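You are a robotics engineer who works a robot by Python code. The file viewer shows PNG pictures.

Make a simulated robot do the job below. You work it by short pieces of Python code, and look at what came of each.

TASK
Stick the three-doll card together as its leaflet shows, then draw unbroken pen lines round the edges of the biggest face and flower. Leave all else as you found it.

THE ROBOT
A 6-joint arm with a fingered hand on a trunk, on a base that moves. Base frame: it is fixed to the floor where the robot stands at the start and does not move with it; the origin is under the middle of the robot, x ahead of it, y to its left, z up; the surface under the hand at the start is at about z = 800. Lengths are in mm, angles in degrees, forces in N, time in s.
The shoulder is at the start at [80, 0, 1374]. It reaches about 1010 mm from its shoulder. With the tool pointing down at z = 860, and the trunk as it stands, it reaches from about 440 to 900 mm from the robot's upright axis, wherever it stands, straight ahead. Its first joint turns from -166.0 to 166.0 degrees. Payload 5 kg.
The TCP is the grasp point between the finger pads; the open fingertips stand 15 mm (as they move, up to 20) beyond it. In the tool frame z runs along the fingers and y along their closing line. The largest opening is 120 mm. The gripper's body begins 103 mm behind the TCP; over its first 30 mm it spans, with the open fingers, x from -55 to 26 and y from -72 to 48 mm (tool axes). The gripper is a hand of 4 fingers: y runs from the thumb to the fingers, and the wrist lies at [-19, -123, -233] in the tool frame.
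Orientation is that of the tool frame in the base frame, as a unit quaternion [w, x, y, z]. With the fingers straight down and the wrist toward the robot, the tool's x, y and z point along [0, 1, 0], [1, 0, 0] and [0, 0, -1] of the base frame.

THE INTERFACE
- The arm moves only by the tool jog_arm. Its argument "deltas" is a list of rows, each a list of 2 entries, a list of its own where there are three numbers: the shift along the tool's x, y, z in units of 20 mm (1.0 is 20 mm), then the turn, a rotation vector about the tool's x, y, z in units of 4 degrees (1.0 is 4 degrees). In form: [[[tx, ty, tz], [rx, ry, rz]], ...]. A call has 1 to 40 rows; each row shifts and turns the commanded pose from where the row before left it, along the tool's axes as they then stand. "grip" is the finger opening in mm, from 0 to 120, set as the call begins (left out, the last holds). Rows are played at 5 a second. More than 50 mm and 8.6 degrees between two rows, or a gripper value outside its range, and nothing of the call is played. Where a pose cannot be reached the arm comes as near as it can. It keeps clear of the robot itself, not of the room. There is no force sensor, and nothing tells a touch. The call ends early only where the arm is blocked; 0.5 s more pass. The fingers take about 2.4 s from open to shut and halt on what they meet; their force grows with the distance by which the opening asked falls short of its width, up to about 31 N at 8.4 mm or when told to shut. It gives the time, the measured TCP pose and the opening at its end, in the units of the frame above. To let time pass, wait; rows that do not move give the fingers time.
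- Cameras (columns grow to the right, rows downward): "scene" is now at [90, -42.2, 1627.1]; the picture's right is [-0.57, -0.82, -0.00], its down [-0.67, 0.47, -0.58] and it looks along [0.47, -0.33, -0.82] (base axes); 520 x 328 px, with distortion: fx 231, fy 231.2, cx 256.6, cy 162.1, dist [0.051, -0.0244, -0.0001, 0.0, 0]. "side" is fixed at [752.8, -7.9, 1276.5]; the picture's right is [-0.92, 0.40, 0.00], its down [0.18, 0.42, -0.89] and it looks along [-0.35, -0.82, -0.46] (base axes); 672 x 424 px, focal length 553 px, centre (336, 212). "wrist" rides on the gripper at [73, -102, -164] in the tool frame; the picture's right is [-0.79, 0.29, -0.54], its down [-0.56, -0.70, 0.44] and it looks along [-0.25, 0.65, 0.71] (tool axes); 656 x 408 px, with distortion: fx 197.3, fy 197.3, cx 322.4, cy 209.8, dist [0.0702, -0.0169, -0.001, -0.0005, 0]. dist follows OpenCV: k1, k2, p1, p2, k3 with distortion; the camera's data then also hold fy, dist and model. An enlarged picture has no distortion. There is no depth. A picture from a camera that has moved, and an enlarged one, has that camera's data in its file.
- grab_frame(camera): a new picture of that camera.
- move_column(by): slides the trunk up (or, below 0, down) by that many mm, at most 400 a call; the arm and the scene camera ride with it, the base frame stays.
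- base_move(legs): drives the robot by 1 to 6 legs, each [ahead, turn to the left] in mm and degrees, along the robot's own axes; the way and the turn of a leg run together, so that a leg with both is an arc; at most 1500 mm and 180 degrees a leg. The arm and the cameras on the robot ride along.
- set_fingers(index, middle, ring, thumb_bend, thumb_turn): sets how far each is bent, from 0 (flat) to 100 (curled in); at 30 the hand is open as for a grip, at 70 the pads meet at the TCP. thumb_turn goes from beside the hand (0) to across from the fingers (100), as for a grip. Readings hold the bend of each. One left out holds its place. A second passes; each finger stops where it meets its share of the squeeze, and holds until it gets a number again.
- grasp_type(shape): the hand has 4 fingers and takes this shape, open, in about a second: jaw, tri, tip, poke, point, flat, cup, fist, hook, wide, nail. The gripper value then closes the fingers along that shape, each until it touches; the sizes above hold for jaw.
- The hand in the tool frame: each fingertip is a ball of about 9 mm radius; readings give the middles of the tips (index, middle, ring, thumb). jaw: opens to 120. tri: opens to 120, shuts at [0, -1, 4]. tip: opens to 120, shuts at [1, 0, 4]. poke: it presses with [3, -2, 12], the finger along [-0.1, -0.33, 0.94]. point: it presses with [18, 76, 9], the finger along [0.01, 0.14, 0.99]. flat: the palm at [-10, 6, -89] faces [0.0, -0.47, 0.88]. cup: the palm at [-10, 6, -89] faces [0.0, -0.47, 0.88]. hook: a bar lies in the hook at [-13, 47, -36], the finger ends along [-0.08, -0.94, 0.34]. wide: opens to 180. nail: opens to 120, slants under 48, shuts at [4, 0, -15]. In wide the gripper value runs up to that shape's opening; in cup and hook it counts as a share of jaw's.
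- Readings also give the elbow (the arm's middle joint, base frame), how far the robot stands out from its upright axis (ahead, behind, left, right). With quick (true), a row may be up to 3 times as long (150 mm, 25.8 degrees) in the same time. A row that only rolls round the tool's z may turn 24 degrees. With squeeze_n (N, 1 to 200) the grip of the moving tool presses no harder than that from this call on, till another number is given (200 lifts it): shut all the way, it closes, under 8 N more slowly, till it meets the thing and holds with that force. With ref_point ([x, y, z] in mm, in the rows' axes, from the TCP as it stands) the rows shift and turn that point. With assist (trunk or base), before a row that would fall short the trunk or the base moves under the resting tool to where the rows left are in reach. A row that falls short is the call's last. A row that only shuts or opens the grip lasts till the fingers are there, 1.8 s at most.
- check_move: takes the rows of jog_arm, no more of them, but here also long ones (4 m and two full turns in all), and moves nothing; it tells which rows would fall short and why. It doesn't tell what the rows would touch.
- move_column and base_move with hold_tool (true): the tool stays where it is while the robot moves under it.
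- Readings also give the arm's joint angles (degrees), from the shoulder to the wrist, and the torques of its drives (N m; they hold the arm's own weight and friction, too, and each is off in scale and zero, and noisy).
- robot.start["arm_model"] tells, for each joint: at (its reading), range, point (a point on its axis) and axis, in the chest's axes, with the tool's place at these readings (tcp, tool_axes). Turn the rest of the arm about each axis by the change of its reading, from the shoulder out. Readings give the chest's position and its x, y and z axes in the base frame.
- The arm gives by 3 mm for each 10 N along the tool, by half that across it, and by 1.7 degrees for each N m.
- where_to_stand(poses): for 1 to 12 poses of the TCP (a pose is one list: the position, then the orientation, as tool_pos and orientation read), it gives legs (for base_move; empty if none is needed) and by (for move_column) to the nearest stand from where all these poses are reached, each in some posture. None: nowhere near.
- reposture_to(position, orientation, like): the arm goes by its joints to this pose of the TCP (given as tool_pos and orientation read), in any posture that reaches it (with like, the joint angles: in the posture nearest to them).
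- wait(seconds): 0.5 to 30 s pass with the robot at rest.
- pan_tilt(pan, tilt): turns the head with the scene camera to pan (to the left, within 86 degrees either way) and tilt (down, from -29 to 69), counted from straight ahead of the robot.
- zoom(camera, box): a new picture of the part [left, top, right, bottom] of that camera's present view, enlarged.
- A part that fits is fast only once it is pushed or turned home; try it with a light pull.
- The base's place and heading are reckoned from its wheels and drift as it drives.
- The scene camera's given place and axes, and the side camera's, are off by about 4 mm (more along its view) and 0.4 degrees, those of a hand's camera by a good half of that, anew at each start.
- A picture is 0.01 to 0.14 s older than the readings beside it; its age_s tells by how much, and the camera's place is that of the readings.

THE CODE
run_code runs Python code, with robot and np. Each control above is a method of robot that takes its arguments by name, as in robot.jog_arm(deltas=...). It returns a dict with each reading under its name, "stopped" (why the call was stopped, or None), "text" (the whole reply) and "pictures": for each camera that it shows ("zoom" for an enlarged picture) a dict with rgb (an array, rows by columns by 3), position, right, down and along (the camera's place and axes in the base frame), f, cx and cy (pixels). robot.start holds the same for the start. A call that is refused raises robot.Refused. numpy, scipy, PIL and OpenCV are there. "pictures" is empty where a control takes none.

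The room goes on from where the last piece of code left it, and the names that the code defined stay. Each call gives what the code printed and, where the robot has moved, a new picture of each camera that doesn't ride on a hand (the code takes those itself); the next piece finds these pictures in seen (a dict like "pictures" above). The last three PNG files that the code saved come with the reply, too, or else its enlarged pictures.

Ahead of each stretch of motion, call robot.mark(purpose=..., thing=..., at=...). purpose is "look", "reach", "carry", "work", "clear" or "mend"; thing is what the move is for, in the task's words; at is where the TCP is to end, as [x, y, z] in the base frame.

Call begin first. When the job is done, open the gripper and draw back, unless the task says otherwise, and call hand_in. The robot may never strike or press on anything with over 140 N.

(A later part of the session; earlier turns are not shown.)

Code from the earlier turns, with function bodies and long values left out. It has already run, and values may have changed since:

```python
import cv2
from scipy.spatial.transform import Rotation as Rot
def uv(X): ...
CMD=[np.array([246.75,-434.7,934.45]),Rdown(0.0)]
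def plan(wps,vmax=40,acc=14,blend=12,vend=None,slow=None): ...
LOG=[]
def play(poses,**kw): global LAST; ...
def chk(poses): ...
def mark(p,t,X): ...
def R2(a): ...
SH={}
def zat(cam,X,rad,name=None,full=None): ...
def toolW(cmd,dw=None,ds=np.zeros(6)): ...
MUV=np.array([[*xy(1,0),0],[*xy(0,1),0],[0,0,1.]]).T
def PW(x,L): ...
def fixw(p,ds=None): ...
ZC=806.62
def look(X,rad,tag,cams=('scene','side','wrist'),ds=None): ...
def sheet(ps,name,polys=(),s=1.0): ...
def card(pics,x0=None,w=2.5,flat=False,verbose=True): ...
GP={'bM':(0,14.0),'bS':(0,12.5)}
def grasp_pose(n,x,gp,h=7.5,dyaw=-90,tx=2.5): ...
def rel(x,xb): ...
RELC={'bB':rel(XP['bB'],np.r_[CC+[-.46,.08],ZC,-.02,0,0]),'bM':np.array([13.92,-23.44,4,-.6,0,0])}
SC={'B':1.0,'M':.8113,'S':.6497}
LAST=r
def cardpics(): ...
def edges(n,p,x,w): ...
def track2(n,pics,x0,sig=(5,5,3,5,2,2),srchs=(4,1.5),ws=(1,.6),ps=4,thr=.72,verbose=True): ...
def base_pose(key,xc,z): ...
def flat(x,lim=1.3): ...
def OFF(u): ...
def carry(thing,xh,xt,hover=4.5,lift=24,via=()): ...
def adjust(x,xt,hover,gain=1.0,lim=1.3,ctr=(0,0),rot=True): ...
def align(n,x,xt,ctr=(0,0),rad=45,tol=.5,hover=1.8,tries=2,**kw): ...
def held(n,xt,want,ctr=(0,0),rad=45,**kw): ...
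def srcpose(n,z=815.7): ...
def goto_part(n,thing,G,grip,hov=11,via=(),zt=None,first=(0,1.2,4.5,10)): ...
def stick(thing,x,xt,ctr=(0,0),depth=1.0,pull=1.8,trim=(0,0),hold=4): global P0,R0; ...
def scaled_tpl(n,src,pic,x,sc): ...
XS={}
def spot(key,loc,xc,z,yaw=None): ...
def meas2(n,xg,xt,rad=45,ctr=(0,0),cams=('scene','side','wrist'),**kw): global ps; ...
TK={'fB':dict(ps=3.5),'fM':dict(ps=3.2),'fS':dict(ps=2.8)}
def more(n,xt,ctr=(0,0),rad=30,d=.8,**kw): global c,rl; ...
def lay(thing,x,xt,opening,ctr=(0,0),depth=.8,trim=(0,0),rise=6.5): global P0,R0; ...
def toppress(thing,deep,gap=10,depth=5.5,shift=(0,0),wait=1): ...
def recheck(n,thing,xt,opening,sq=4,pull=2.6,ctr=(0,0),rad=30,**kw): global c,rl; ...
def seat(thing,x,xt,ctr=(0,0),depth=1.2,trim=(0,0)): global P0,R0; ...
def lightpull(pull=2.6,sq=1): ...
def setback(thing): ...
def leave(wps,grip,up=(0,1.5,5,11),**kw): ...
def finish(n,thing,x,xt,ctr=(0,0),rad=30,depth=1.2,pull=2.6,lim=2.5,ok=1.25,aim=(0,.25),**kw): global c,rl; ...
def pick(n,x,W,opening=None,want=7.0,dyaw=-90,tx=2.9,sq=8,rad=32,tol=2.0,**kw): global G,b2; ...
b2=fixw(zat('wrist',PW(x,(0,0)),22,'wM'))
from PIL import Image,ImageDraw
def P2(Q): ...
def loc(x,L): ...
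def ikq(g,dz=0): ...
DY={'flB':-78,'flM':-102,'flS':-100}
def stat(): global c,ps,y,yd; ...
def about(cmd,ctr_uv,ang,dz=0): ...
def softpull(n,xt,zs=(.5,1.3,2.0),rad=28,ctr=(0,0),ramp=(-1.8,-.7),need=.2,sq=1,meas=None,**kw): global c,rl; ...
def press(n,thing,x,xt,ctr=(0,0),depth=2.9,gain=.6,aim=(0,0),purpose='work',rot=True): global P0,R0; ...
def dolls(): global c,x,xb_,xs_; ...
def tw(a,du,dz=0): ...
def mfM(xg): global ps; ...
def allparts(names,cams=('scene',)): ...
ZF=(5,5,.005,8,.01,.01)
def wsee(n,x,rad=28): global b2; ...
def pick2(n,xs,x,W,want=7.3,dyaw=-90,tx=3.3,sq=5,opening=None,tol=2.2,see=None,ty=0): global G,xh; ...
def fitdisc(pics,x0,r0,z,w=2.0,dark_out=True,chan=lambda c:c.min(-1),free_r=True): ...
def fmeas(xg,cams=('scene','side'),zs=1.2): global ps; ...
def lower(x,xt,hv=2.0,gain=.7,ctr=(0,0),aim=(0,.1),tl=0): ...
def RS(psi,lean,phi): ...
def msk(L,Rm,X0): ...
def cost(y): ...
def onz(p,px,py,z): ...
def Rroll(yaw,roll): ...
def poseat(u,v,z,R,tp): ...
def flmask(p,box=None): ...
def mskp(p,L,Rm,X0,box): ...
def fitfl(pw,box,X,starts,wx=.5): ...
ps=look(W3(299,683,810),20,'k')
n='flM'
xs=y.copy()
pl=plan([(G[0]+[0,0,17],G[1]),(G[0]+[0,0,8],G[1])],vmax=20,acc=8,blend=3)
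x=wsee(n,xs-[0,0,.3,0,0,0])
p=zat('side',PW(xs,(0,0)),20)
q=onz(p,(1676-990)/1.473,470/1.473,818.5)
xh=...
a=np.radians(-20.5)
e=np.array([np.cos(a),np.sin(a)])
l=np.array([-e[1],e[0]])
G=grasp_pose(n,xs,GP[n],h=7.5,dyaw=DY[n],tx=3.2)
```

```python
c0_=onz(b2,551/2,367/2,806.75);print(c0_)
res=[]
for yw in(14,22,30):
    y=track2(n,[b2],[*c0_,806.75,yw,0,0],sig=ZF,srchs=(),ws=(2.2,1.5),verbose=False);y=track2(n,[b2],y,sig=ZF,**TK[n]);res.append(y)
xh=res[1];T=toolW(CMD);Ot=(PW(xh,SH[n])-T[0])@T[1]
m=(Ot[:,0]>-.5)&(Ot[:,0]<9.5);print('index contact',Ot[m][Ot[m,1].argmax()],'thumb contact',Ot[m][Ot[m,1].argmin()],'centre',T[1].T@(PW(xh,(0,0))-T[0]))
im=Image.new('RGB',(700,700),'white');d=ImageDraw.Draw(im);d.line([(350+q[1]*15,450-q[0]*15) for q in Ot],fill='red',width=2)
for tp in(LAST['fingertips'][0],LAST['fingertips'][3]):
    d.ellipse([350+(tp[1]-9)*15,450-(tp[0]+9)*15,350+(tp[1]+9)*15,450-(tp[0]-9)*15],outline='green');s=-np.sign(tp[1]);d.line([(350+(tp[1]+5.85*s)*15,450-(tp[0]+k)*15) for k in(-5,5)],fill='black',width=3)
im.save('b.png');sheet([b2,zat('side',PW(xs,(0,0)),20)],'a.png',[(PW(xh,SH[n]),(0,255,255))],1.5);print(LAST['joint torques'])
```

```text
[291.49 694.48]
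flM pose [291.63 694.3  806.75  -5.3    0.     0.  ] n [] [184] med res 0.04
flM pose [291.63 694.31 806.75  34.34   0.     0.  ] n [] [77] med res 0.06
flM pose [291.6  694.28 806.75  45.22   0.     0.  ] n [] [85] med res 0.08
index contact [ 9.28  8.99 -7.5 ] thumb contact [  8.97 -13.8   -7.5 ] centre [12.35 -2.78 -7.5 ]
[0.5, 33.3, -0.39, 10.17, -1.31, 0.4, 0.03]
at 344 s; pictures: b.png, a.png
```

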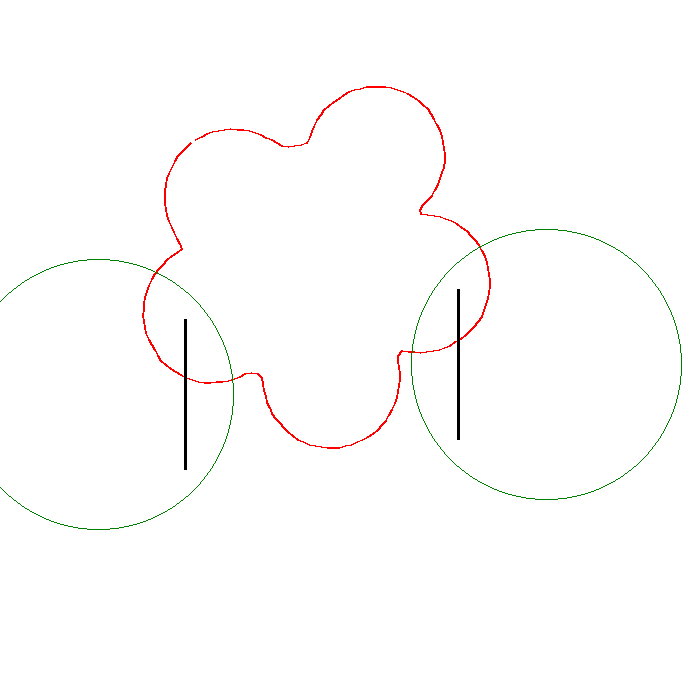

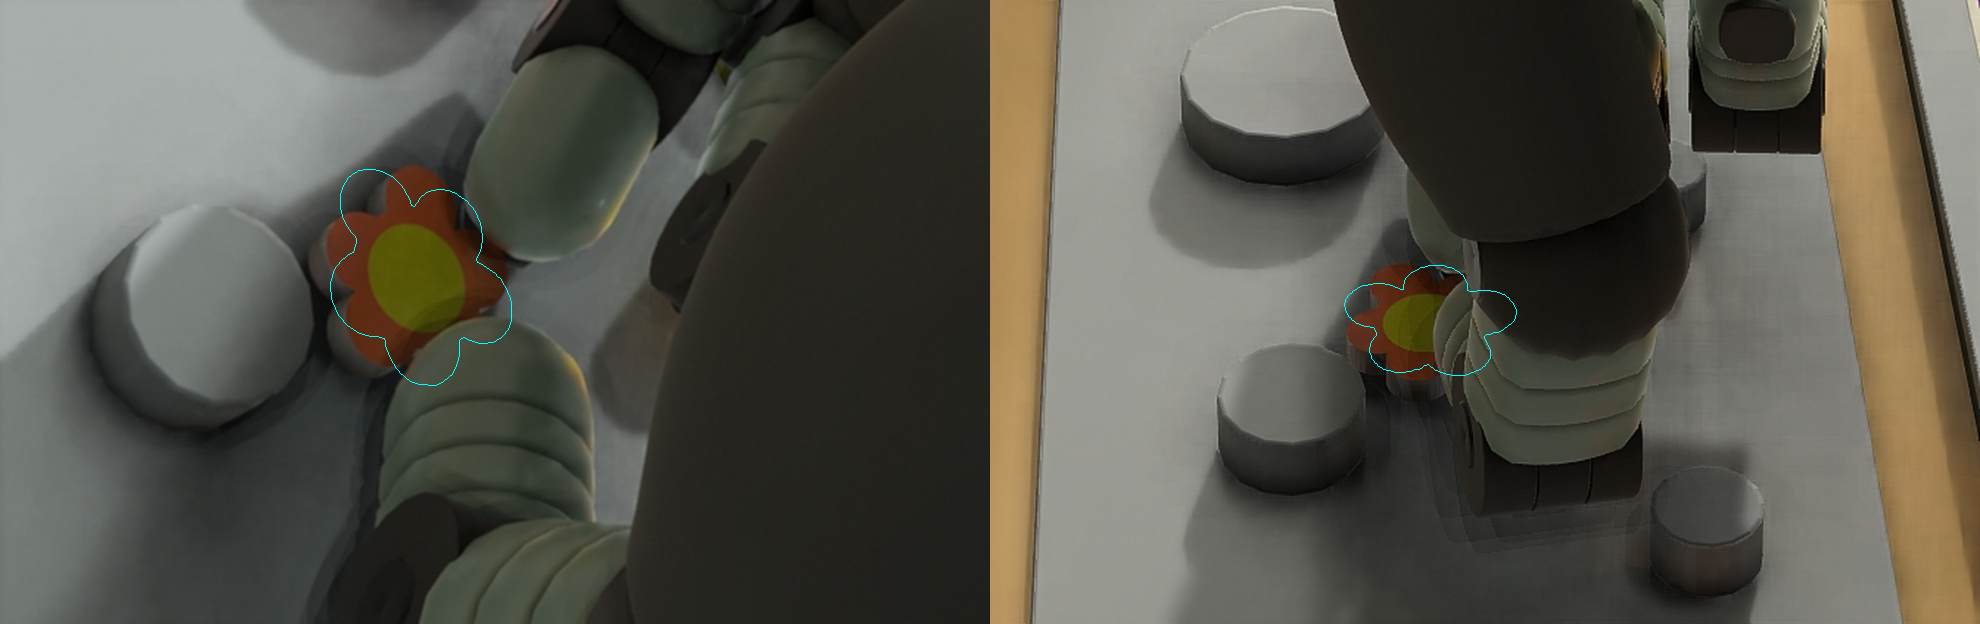

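```python
xh=res[0];Ot=(PW(xh,SH[n])-T[0])@T[1]
m=(Ot[:,0]>-.5)&(Ot[:,0]<9.5);print('index contact',Ot[m][Ot[m,1].argmax()],'thumb contact',Ot[m][Ot[m,1].argmin()],'centre',T[1].T@(PW(xh,(0,0))-T[0]))
im=Image.new('RGB',(700,700),'white');d=ImageDraw.Draw(im);d.line([(350+q[1]*15,450-q[0]*15) for q in Ot],fill='red',width=2)
for tp in(LAST['fingertips'][0],LAST['fingertips'][3]):
    d.ellipse([350+(tp[1]-9)*15,450-(tp[0]+9)*15,350+(tp[1]+9)*15,450-(tp[0]-9)*15],outline='green');s=-np.sign(tp[1]);d.line([(350+(tp[1]+5.85*s)*15,450-(tp[0]+k)*15) for k in(-5,5)],fill='black',width=3)
im.save('b.png');sheet([b2,zat('side',PW(xs,(0,0)),20)],'a.png',[(PW(xh,SH[n]),(0,255,255))],1.5)
```

```text
index contact [ 6.45  6.83 -7.5 ] thumb contact [  5.86 -11.01  -7.5 ] centre [12.34 -2.78 -7.5 ]
at 344 s; pictures: b.png, a.png
```

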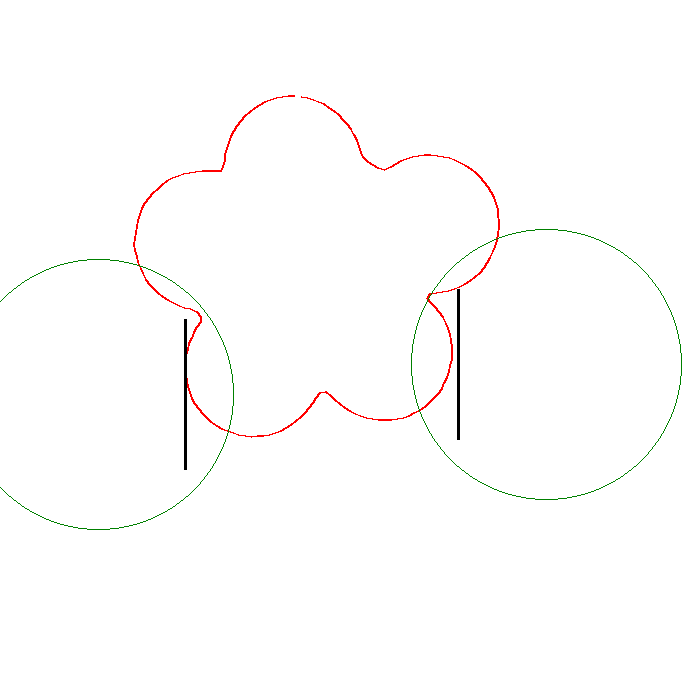

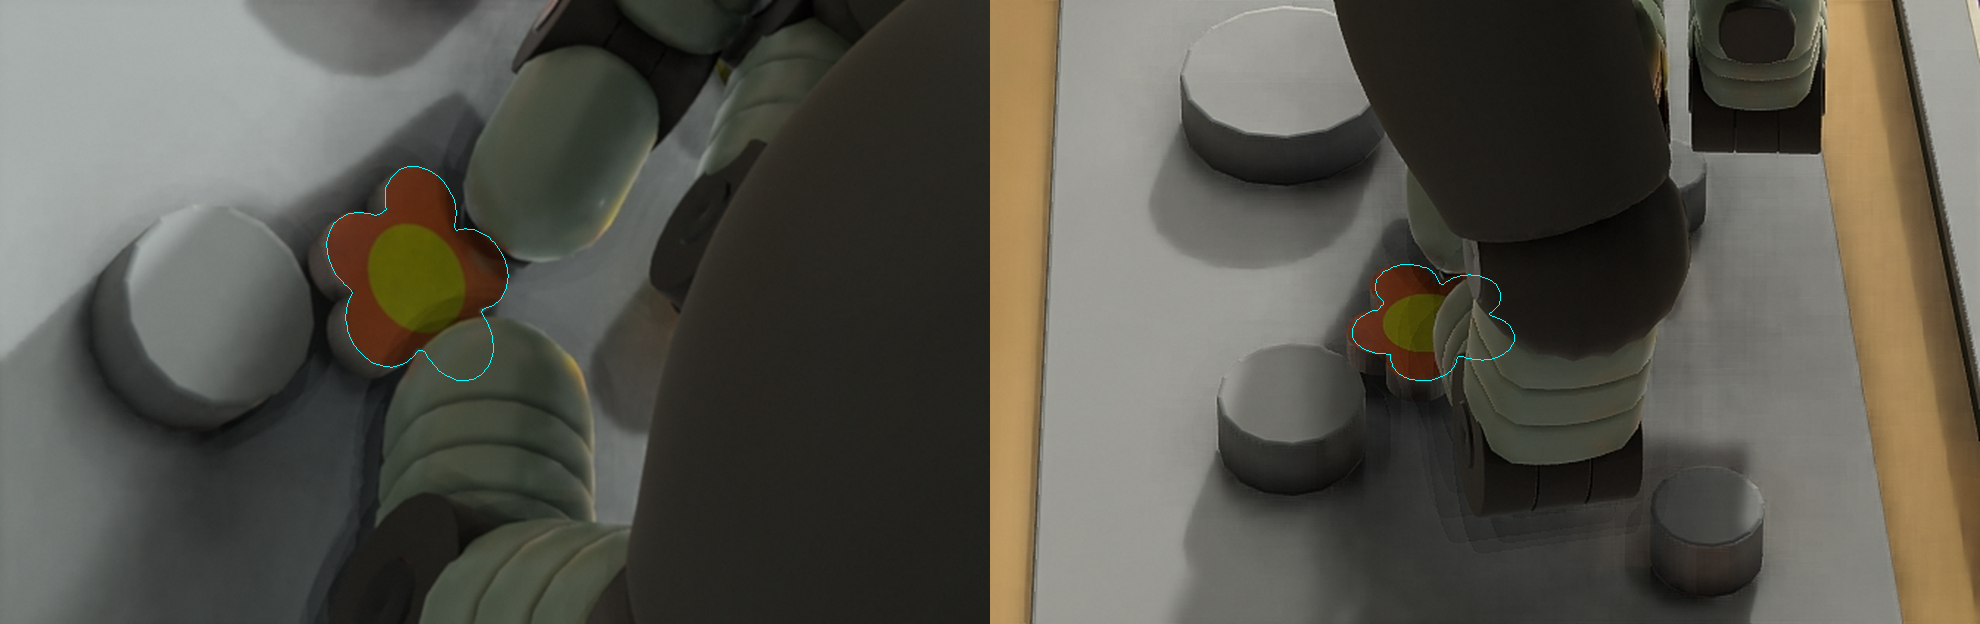

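```python
GP[n]=tuple(R2(-xh[3])@(uv(T[0]+T[1]@np.array([6.1,-2.1,0]))-xh[:2]));print(GP[n])
c=card(cardpics());xc=np.r_[c[:2],ZC,c[3],0,0];xt=spot('bM',np.array((1.65,-15.6))*SC['M'],xc,ZC+8);print(xt)
carry('middle flower',xh,xt,hover=5,lift=32)
x=fmeas(xt+[0,0,5,0,0,0]);b=fixw(zat('wrist',PW(x,(0,0)),30));sheet(ps+[b],'a.png',[(PW(x,SH[n]),(0,255,255))],1.4)
```

```text
(np.float64(1.4979598133218666), np.float64(-6.094389473358449))
card d [-0.67  0.21 -0.01  0.01 -0.12  0.07] n [187, 402] res 0.07
[347.93 489.77 814.62   0.01   0.     0.  ]
t 347.4 stop None uvz [351.05 477.67] 810.9 yaw -82.18 err uvz [-1.52  0.67] -2.12 rot [0.13 0.25 0.09] gap 8.6 tips [4.8, 13.3, -13.7] [3.7, -16.8, -17.0] chest 1240.0 j6 -100.0
flM pose [345.92 490.09 819.03   2.98   0.8    0.39] n [] [47, 183] med res 0.05
   off [-2.01  0.33  4.41  2.98  0.8   0.39]
at 347 s; pictures: scene, side, a.png
```

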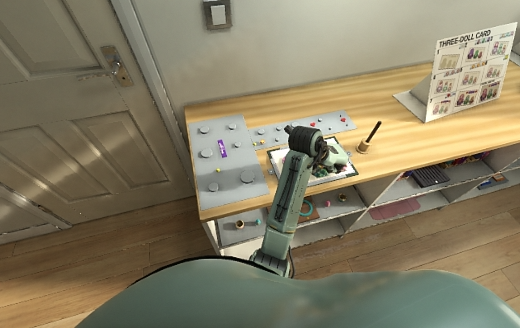

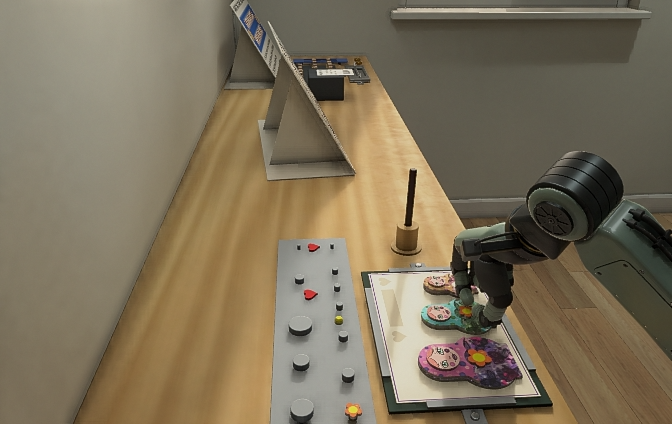

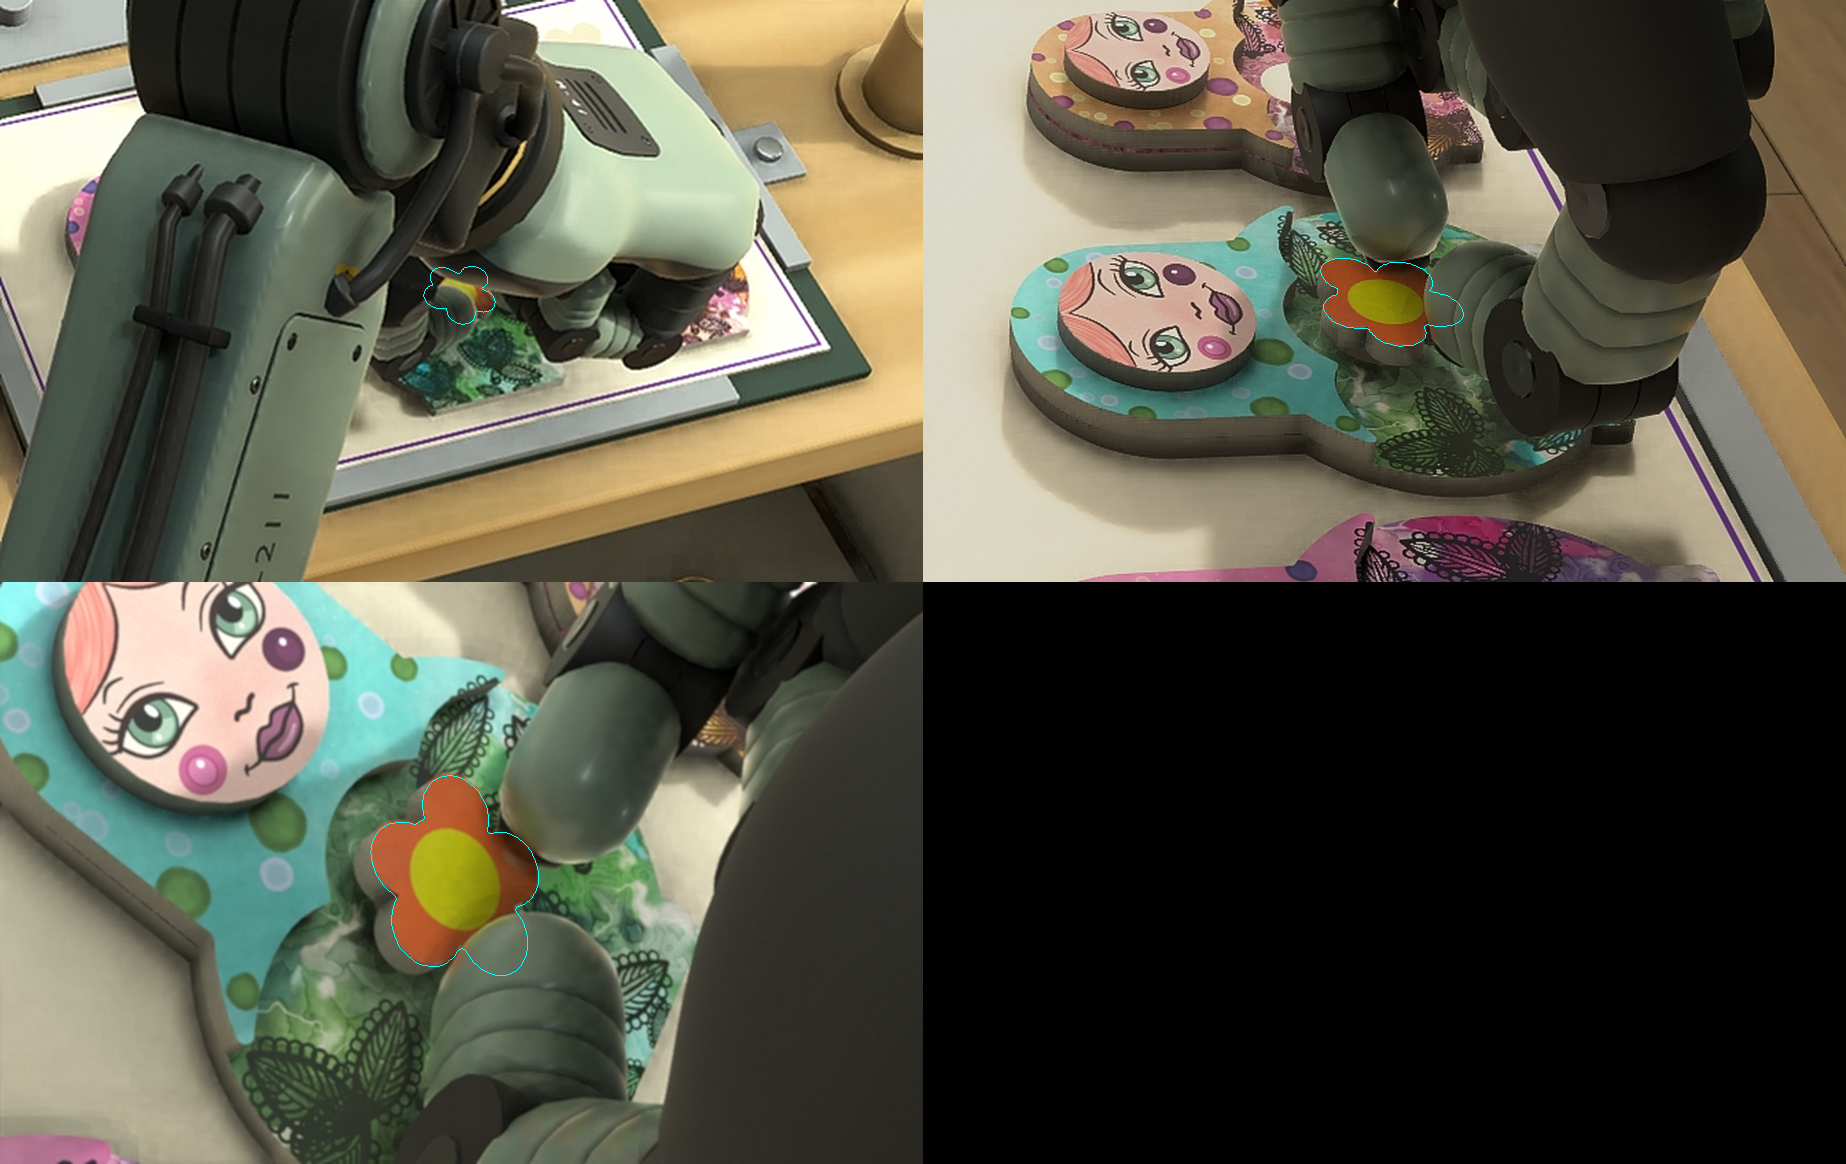

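```python
def wreg(b,ref,cpose=None):
    cp=xc if cpose is None else cpose;x0=base_pose(ref,cp,ZC+RELC[ref][2]);fixw(b);y=track2(ref,[b],x0,sig=(5,5,.02,.01,.01,.01),verbose=False,**TK.get(ref,{}))
    d=MUV@(y[:3]-x0[:3]);fixw(b,np.r_[-d,0,0,0]);return y[:3]-x0[:3]
REF={'flM':'fM','flS':'fS'}
def fmeas3(xg,zs=1.2):
    global ps
    ps=look(PW(xg,(0,0)),24,'h',('scene','side'));b=zat('wrist',PW(xg,(0,12)),34);d=wreg(b,REF[n]);ps.append(b)
    y=track2(n,ps,xg,sig=(5,5,.02,5,.01,.01),srchs=(),ws=(2.2,1.5),verbose=False)
    y=track2(n,ps,y,sig=(5,5,zs,5,1,1),srchs=(),ws=(1.2,.8,.5));print('   off',y-xt,'wrist shift',d);return y
x=fmeas3(x)
lower(x,xt,gain=.85,aim=(0,-.2));x=fmeas3(xt+[0,0,2,0,0,0]);sheet(ps,'a.png',[(PW(x,SH[n]),(0,255,255))],1.4)
```

```text
flM pose [346.   490.1  818.98   3.06   0.85   0.46] n [] [56, 183, 188] med res 0.04
   off [-1.93  0.34  4.36  3.05  0.85  0.46] wrist shift [ 0.14 -0.01  0.  ]
t 348.3 stop None uvz [351.45 478.66] 808.7 yaw -85.18 err uvz [-2.11  2.37] -1.96 rot [0.11 0.03 0.15] gap 8.6 tips [4.8, 13.3, -13.7] [3.7, -16.8, -17.0] chest 1240.0 j6 -100.7
flM pose [347.33 490.42 817.6    0.28   0.85   0.54] n [] [49, 176, 187] med res 0.06
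   off [-0.59  0.66  2.98  0.28  0.85  0.54] wrist shift [-0.12 -0.53 -0.  ]
at 348 s; pictures: scene, side, a.png
```

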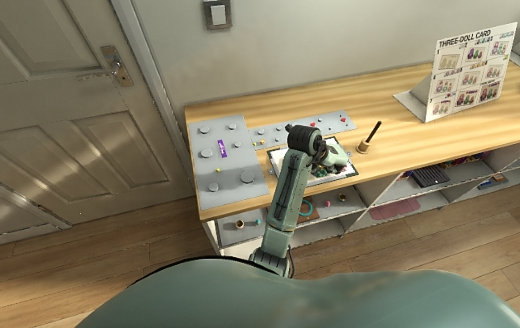

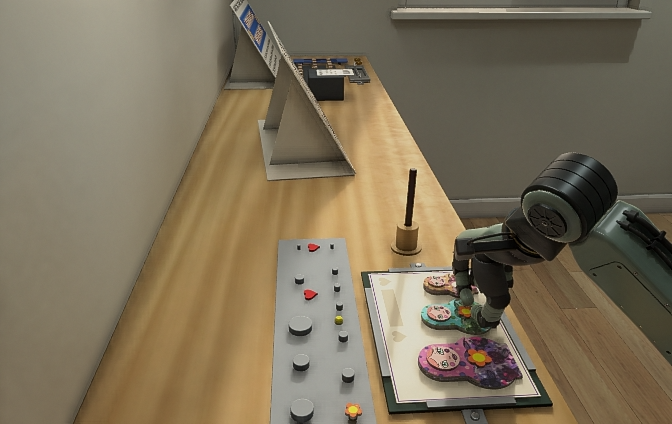

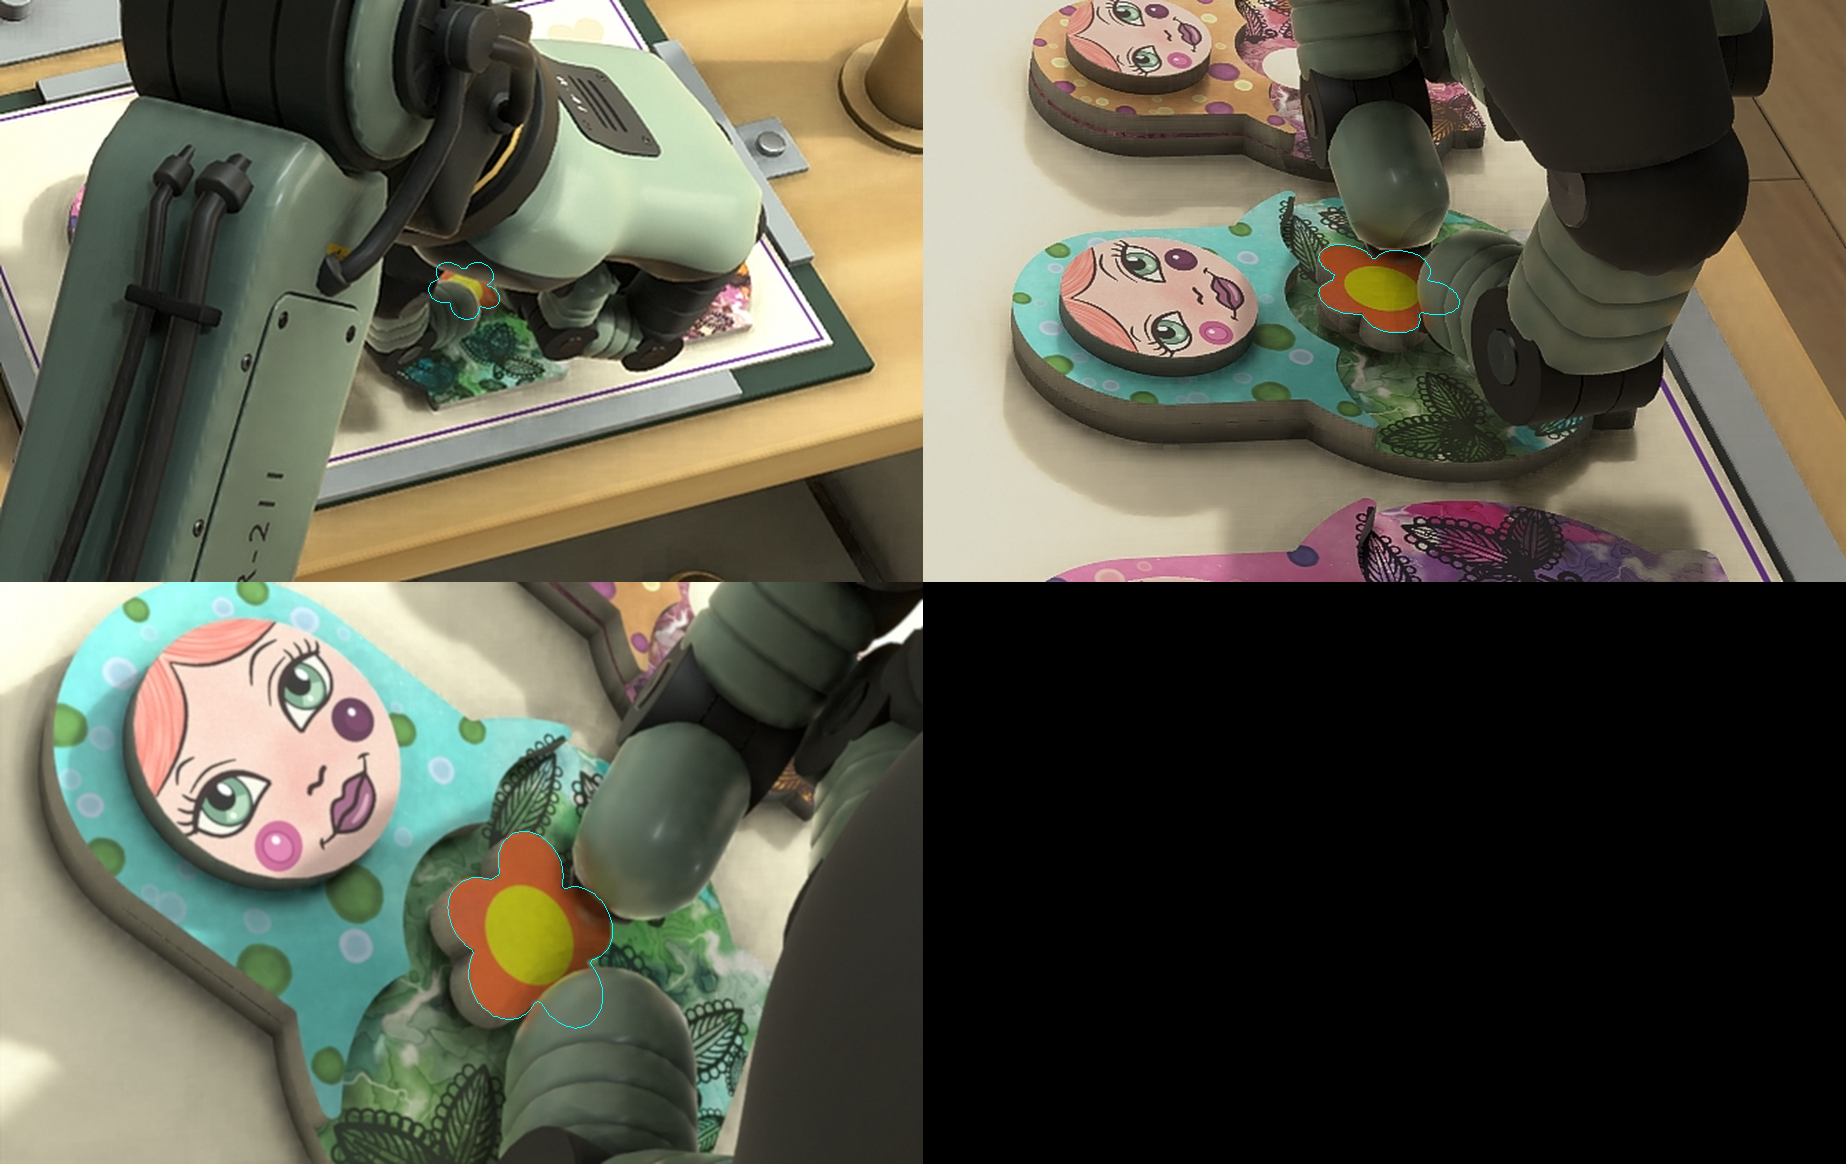

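```python
print(LAST['joint torques']);press(n,'middle flower',x,xt,ctr=GP[n],depth=2.5,gain=.7,aim=(0,-.1))
x=softpull(n,xt,zs=(1.0,1.9,2.6),ctr=GP[n],sq=2,need=.35,meas=fmeas3)
sheet(ps,'a.png',[(PW(x,SH[n]),(0,255,255))],1.4)
```

```text
[0.45, 23.55, -0.4, 9.44, -1.09, 0.61, 0.01]
t 350.2 stop None uvz [353.84 479.07] 807.4 yaw -85.06 err uvz [-0.12  3.31] 2.12 rot [-0.13 -0.06  0.26] gap 9.1 tips [4.8, 13.3, -13.7] [2.8, -17.2, -16.4] chest 1240.1 j6 -100.0
[0.57, 20.35, 0.03, 7.55, -0.68, 0.5, -0.03]
t 351.5 stop None uvz [355.05 478.97] 806.4 yaw -85.06 err uvz [1.08 3.2 ] -2.38 rot [-0.01  0.04  0.26] gap 9.7 tips [5.1, 13.7, -15.3] [3.2, -17.0, -16.7] chest 1240.0 j6 -100.3
flM pose [346.35 491.19 817.58   0.81  -0.18   0.01] n [] [31, 159, 171] med res 0.13
   off [-1.58  1.42  2.96  0.8  -0.18  0.01] wrist shift [ 0.09 -0.39  0.  ]
card d [ 0.33  0.55  0.61 -0.01 -0.44  0.02] n [291, 223] res 0.07
   on card [ 13.12 -35.64  10.08   0.81   0.27  -0.01] card lift here 0.93 part lift 2.98
at 351 s; pictures: scene, side, a.png
```

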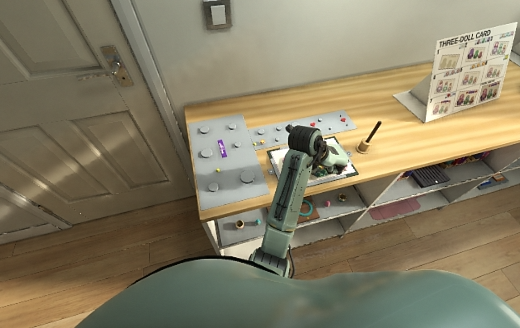

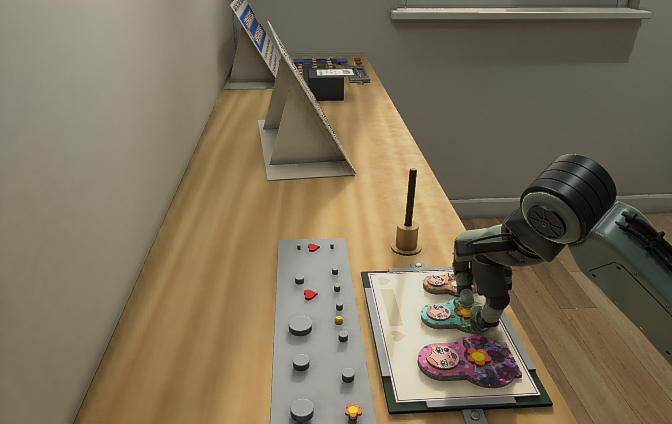

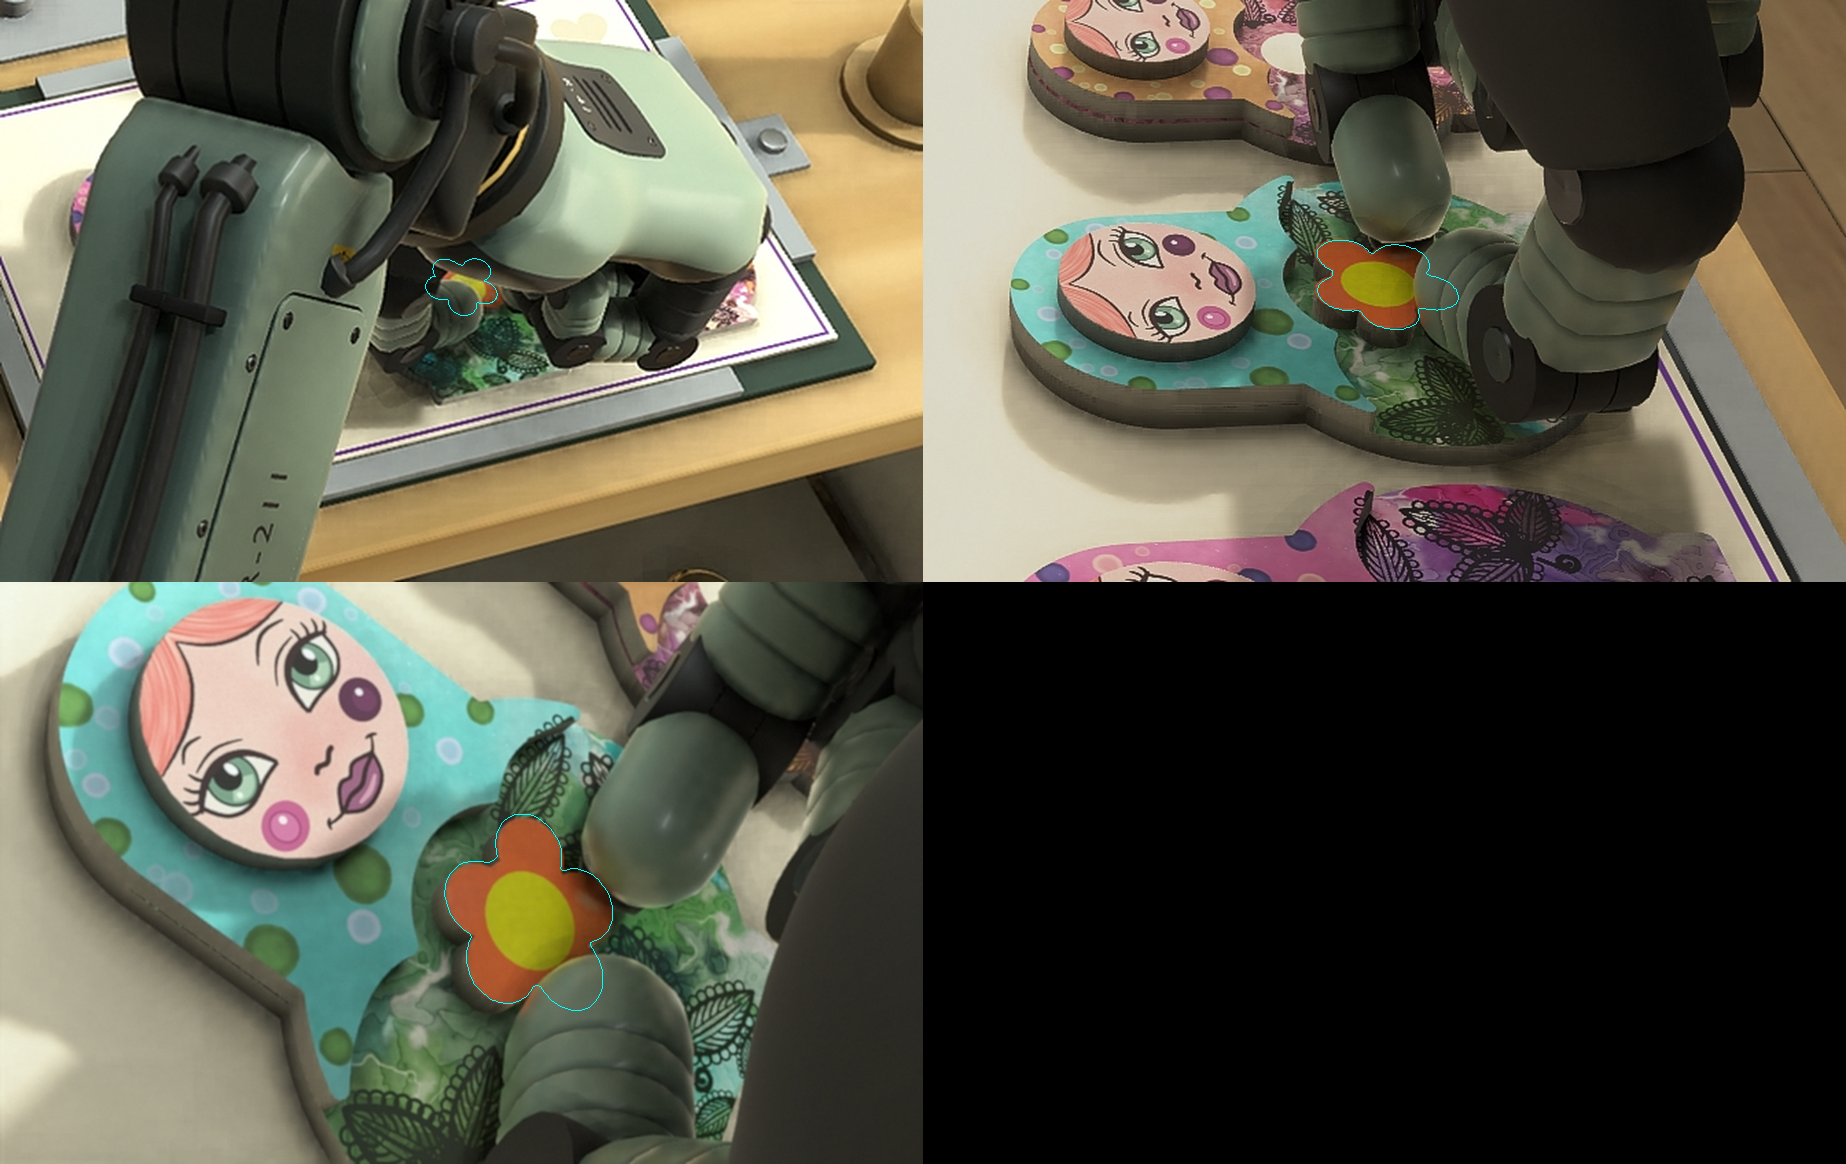

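```python
y=track2(n,ps[:2],[348.5,490.5,815.55,.5,0,0],sig=(5,5,.02,5,.01,.01),srchs=(),ws=(2.2,1.5),verbose=False);y=track2(n,ps[:2],y,sig=(5,5,1,5,1,1),**TK[n]);print(rel(y,c),rel(xt,xc))
def wreg(b,ref,cpose=None):
    cp=card(cardpics(),verbose=False) if cpose is None else cpose
    x0=base_pose(ref,np.r_[cp[:2],ZC,cp[3],0,0],ZC+RELC[ref][2]);x0[2]+=PW(cp,RELC[ref][:2])[2]-ZC-.08
    fixw(b);y=track2(ref,[b],x0,sig=(5,5,.02,.01,.01,.01),verbose=False,**TK.get(ref,{}))
    d=MUV@(y[:3]-x0[:3]);fixw(b,np.r_[-d,0,0,0]);return y[:3]-x0[:3]
y=fmeas3(y);print(rel(y,c))
# the small flower and its post
xs=XS['flS'];pp=look(PW(xs,(0,0)),20,'k',('scene','side'));xs=track2('flS',pp,xs,sig=(5,5,.5,5,.01,.01),**TK['flS'])
sheet(pp,'a.png',[(PW(xs,SH['flS']),(0,255,255))],1.5)
```

```text
flM pose [349.2  490.48 815.44   0.32  -0.29  -0.32] n [] [70, 175] med res 0.06
[ 15.98 -36.34   7.94   0.33   0.16  -0.34] [ 15.69 -36.64   8.     0.     0.     0.  ]
flM pose [348.91 490.52 815.6    0.14  -0.43  -0.2 ] n [] [68, 173, 191] med res 0.06
   off [ 0.98  0.75  0.98  0.13 -0.43 -0.2 ] wrist shift [-1.26 -0.7  -0.  ]
[ 15.68 -36.3    8.1    0.14   0.01  -0.22]
flS pose [187.62 659.43 815.7    0.07   0.    -0.  ] n [] [206, 224] med res 0.1
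at 351 s; pictures: a.png
```

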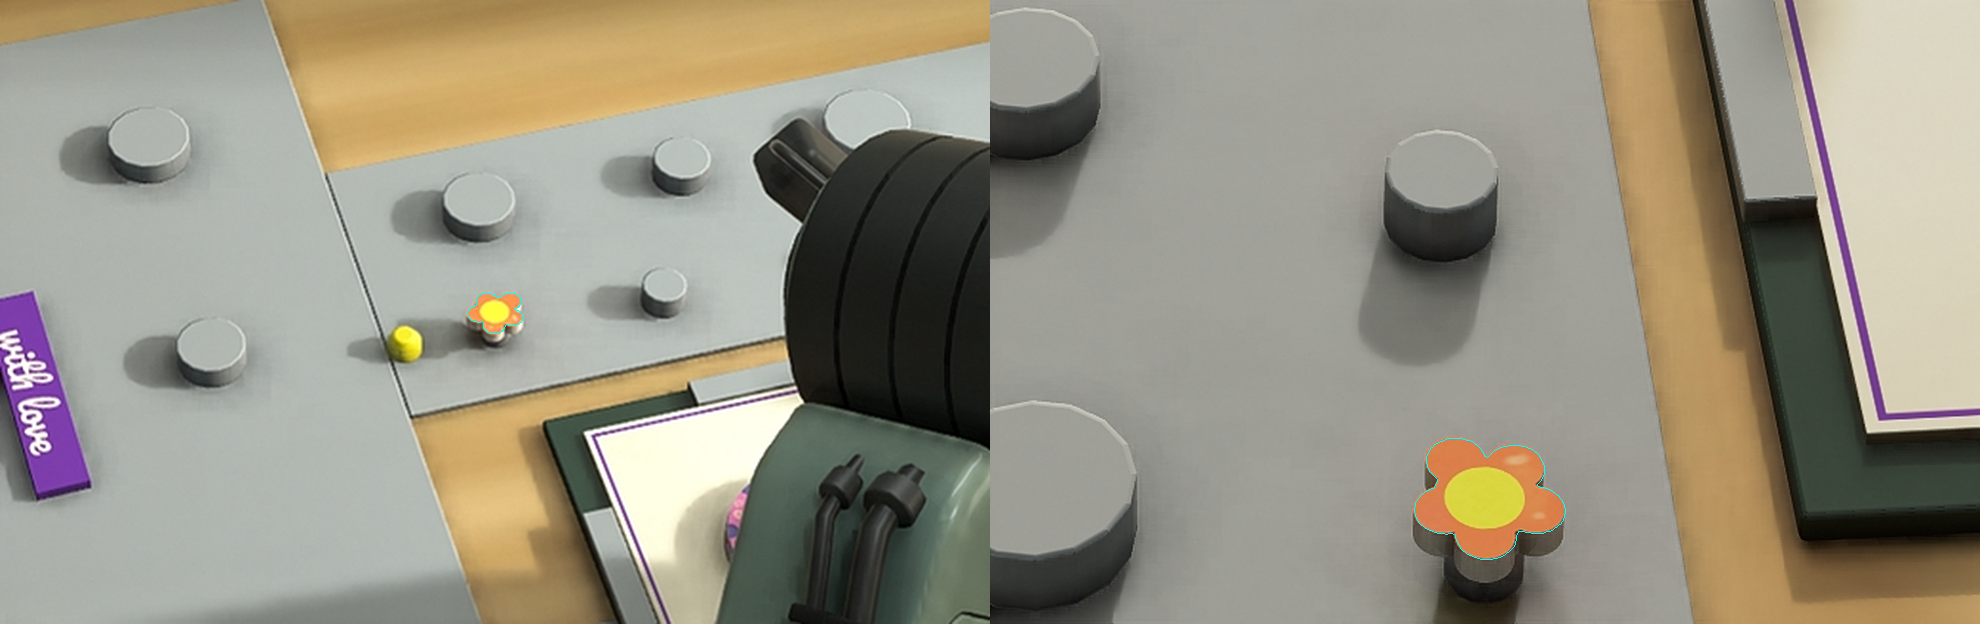

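```python
RELC['flM']=np.array([15.8,-36.32,8,.25,0,0])
a=onz(pp[1],(1443-990)/1.473,574/1.473,802.4);b_=onz(pp[1],(1523-990)/1.473,574/1.473,802.4);f_=onz(pp[1],(1483-990)/1.473,600/1.473,802.4);r_=np.linalg.norm(a-b_)/2;print(a,b_,f_,r_,'centre',f_+[r_,0])
f2=onz(pp[0],494/1.904,348/1.904,802.4);print(f2)
S=SH['flS'];print('centroid',np.array(cv2.moments(S.astype(np.float32))['m10'])/cv2.moments(S.astype(np.float32))['m00'],cv2.moments(S.astype(np.float32))['m01']/cv2.moments(S.astype(np.float32))['m00'])
for k in('flM',):
    pass
print([(l_[2]['finger_gap'],l_[2]['fingertips'][0],l_[2]['fingertips'][3]) for l_ in LOG[-40:] if l_[2]['finger_gap']<17][::2])
```

```text
[188.54 664.31] [187.91 654.49] [184.2 659.8] 4.922925924187175 centre [189.13 659.8 ]
[185.97 654.57]
centroid 0.3431202430952613 -0.20756709405442883
[(1.2, [4.6, 8.4, -13.9], [3.1, -11.3, -17.5]), (0.0, [6.3, 6.7, -13.4], [3.2, -13.5, -17.2]), (0.0, [6.3, 6.7, -13.4], [3.2, -13.5, -17.2]), (12.4, [4.6, 15.2, -14.4], [2.5, -17.8, -17.0]), (10.7, [5.7, 13.1, -14.7], [3.7, -16.8, -17.0]), (8.6, [4.8, 13.3, -13.7], [3.7, -16.8, -17.0]), (9.7, [5.1, 13.7, -15.3], [3.2, -17.0, -16.7])]
at 351 s; pictures: none, as the robot has not moved
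```

```python
mark('clear','middle flower',CMD[0]+[0,0,15])
n='flS';XS[n]=xs.copy();DY[n]=-85.5;GP[n]=(0,0)
G=grasp_pose(n,xs,GP[n],h=7.6,dyaw=DY[n],tx=11.0);G=(G[0]-G[1]@np.array([0,-2.7,0]),G[1])
goto_part(n,'small flower',G,19,hov=9,first=(-.8,-.8,0,4,10),zt=831)
c=card(cardpics());xc=np.r_[c[:2],ZC,c[3],0,0]
x=wsee(n,xs-[0,0,.3,0,0,0]);print(x-xs)
b0=base_pose('flM',xc,ZC+8);pp=look(PW(b0,(0,0)),25,'k',('scene',));print(rel(track2('flM',pp,b0,sig=ZF,**TK['flM']),xc))
sheet([b2]+pp,'a.png',[(PW(x,SH[n]),(0,255,255))],1.4)
```

```text
t 355.3 stop None uvz [190.19 645.96] 818.2 yaw -85.18 err uvz [-1.97 -1.47] 0.03 rot [0.01 0.16 0.13] gap 19.8 tips [3.9, 18.9, -14.6] [3.0, -18.8, -15.7] chest 1241.1 j6 -106.2
card d [ 0.5   0.48 -0.03 -0.   -0.11  0.03] n [124, 402] res 0.06
flS pose [188.44 661.49 815.39  -0.11   0.     0.  ] n [] [226] med res 0.07
[ 0.82  2.06 -0.3  -0.17  0.    0.  ]
flM pose [349.21 490.11 814.62   0.05   0.    -0.  ] n [] [225] med res 0.06
[ 15.81 -36.57   8.     0.06   0.    -0.  ]
at 355 s; pictures: scene, side, a.png
```

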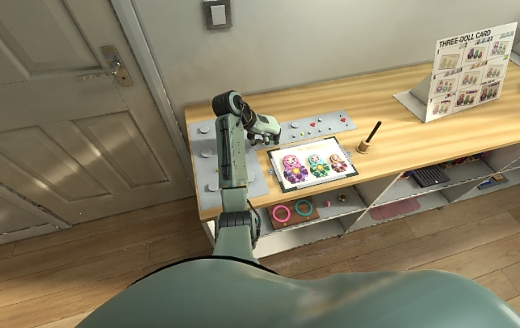

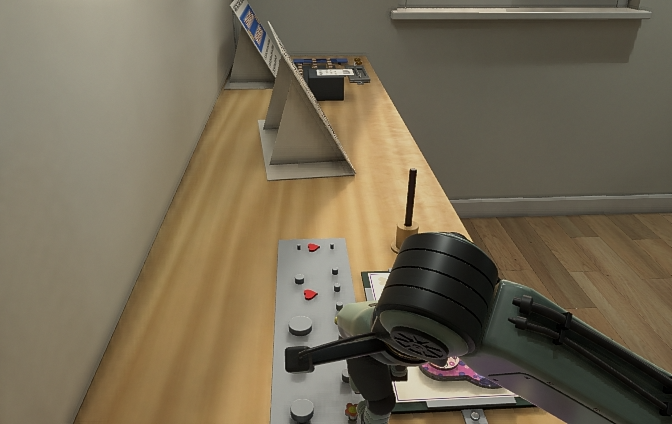

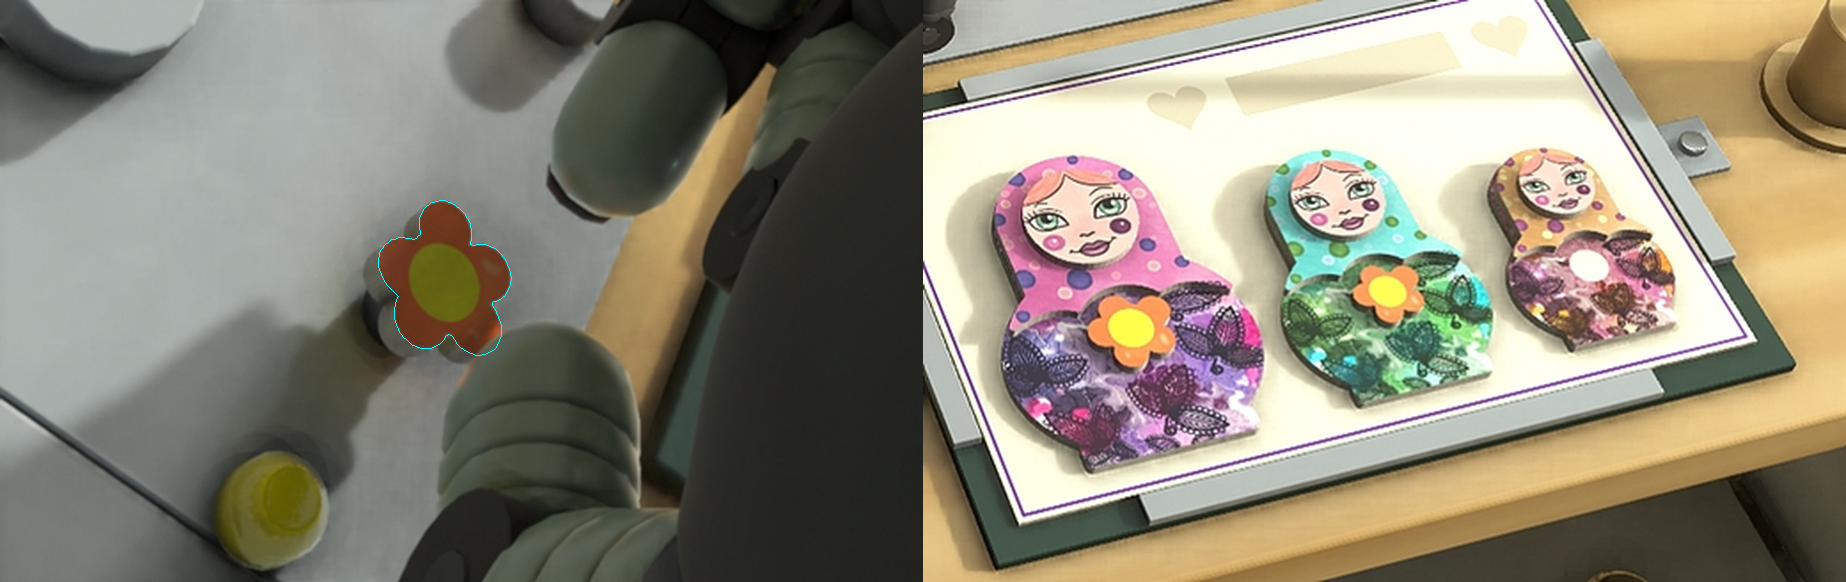

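```python
print(LAST['text']);r=robot.grab_frame(camera='wrist');print(r['text'])
ps=look(PW(xs,(0,0)),20,'k');y=track2(n,ps[:2],xs,sig=ZF,**TK[n]);sheet(ps,'a.png',[(PW(xs,SH[n]),(0,255,255))],1.4)
```

```text
time: 355.3
tool_pos: [546.8, -393.0, 818.2]
orientation: [0.002, 0.992, -0.126, -0.001]
finger_gap: 19.8
shape: nail
bend: [72.0, 93.0, 95.0, 48.0, 100.0]
fingertips: [[3.9, 18.9, -14.6], [-11.8, -3.8, -55.7], [-32.4, -8.0, -65.7], [3.0, -18.8, -15.7]]
joint angles: [29.2, 30.4, 0.0, 90.6, -37.5, -106.2, 59.5]
joint torques: [0.72, 29.95, -0.71, 9.54, -1.37, 0.53, -0.01]
elbow: [289.5, -118.3, 906.8]
joints allow a turn about the tool's z of: [20.0, -160.0]
trunk travel left (down, up): [-519.0, 321.0]
robot x, y, heading: [3.8, 2.3, 0.2]
stands out: [668.0, 296.0, 338.0, 465.0]
chest position: [1.0, 0.0, 1241.1]
chest axes: [[1.0, 0.0, 0.0001], [0.0, 1.0, 0.0002], [-0.0001, -0.0002, 1.0]]
head pan, tilt: [-35.0, 54.7]
taken
flS pose [187.7  659.41 815.69   0.03   0.     0.  ] n [] [130, 157] med res 0.07
at 355 s; pictures: a.png
```

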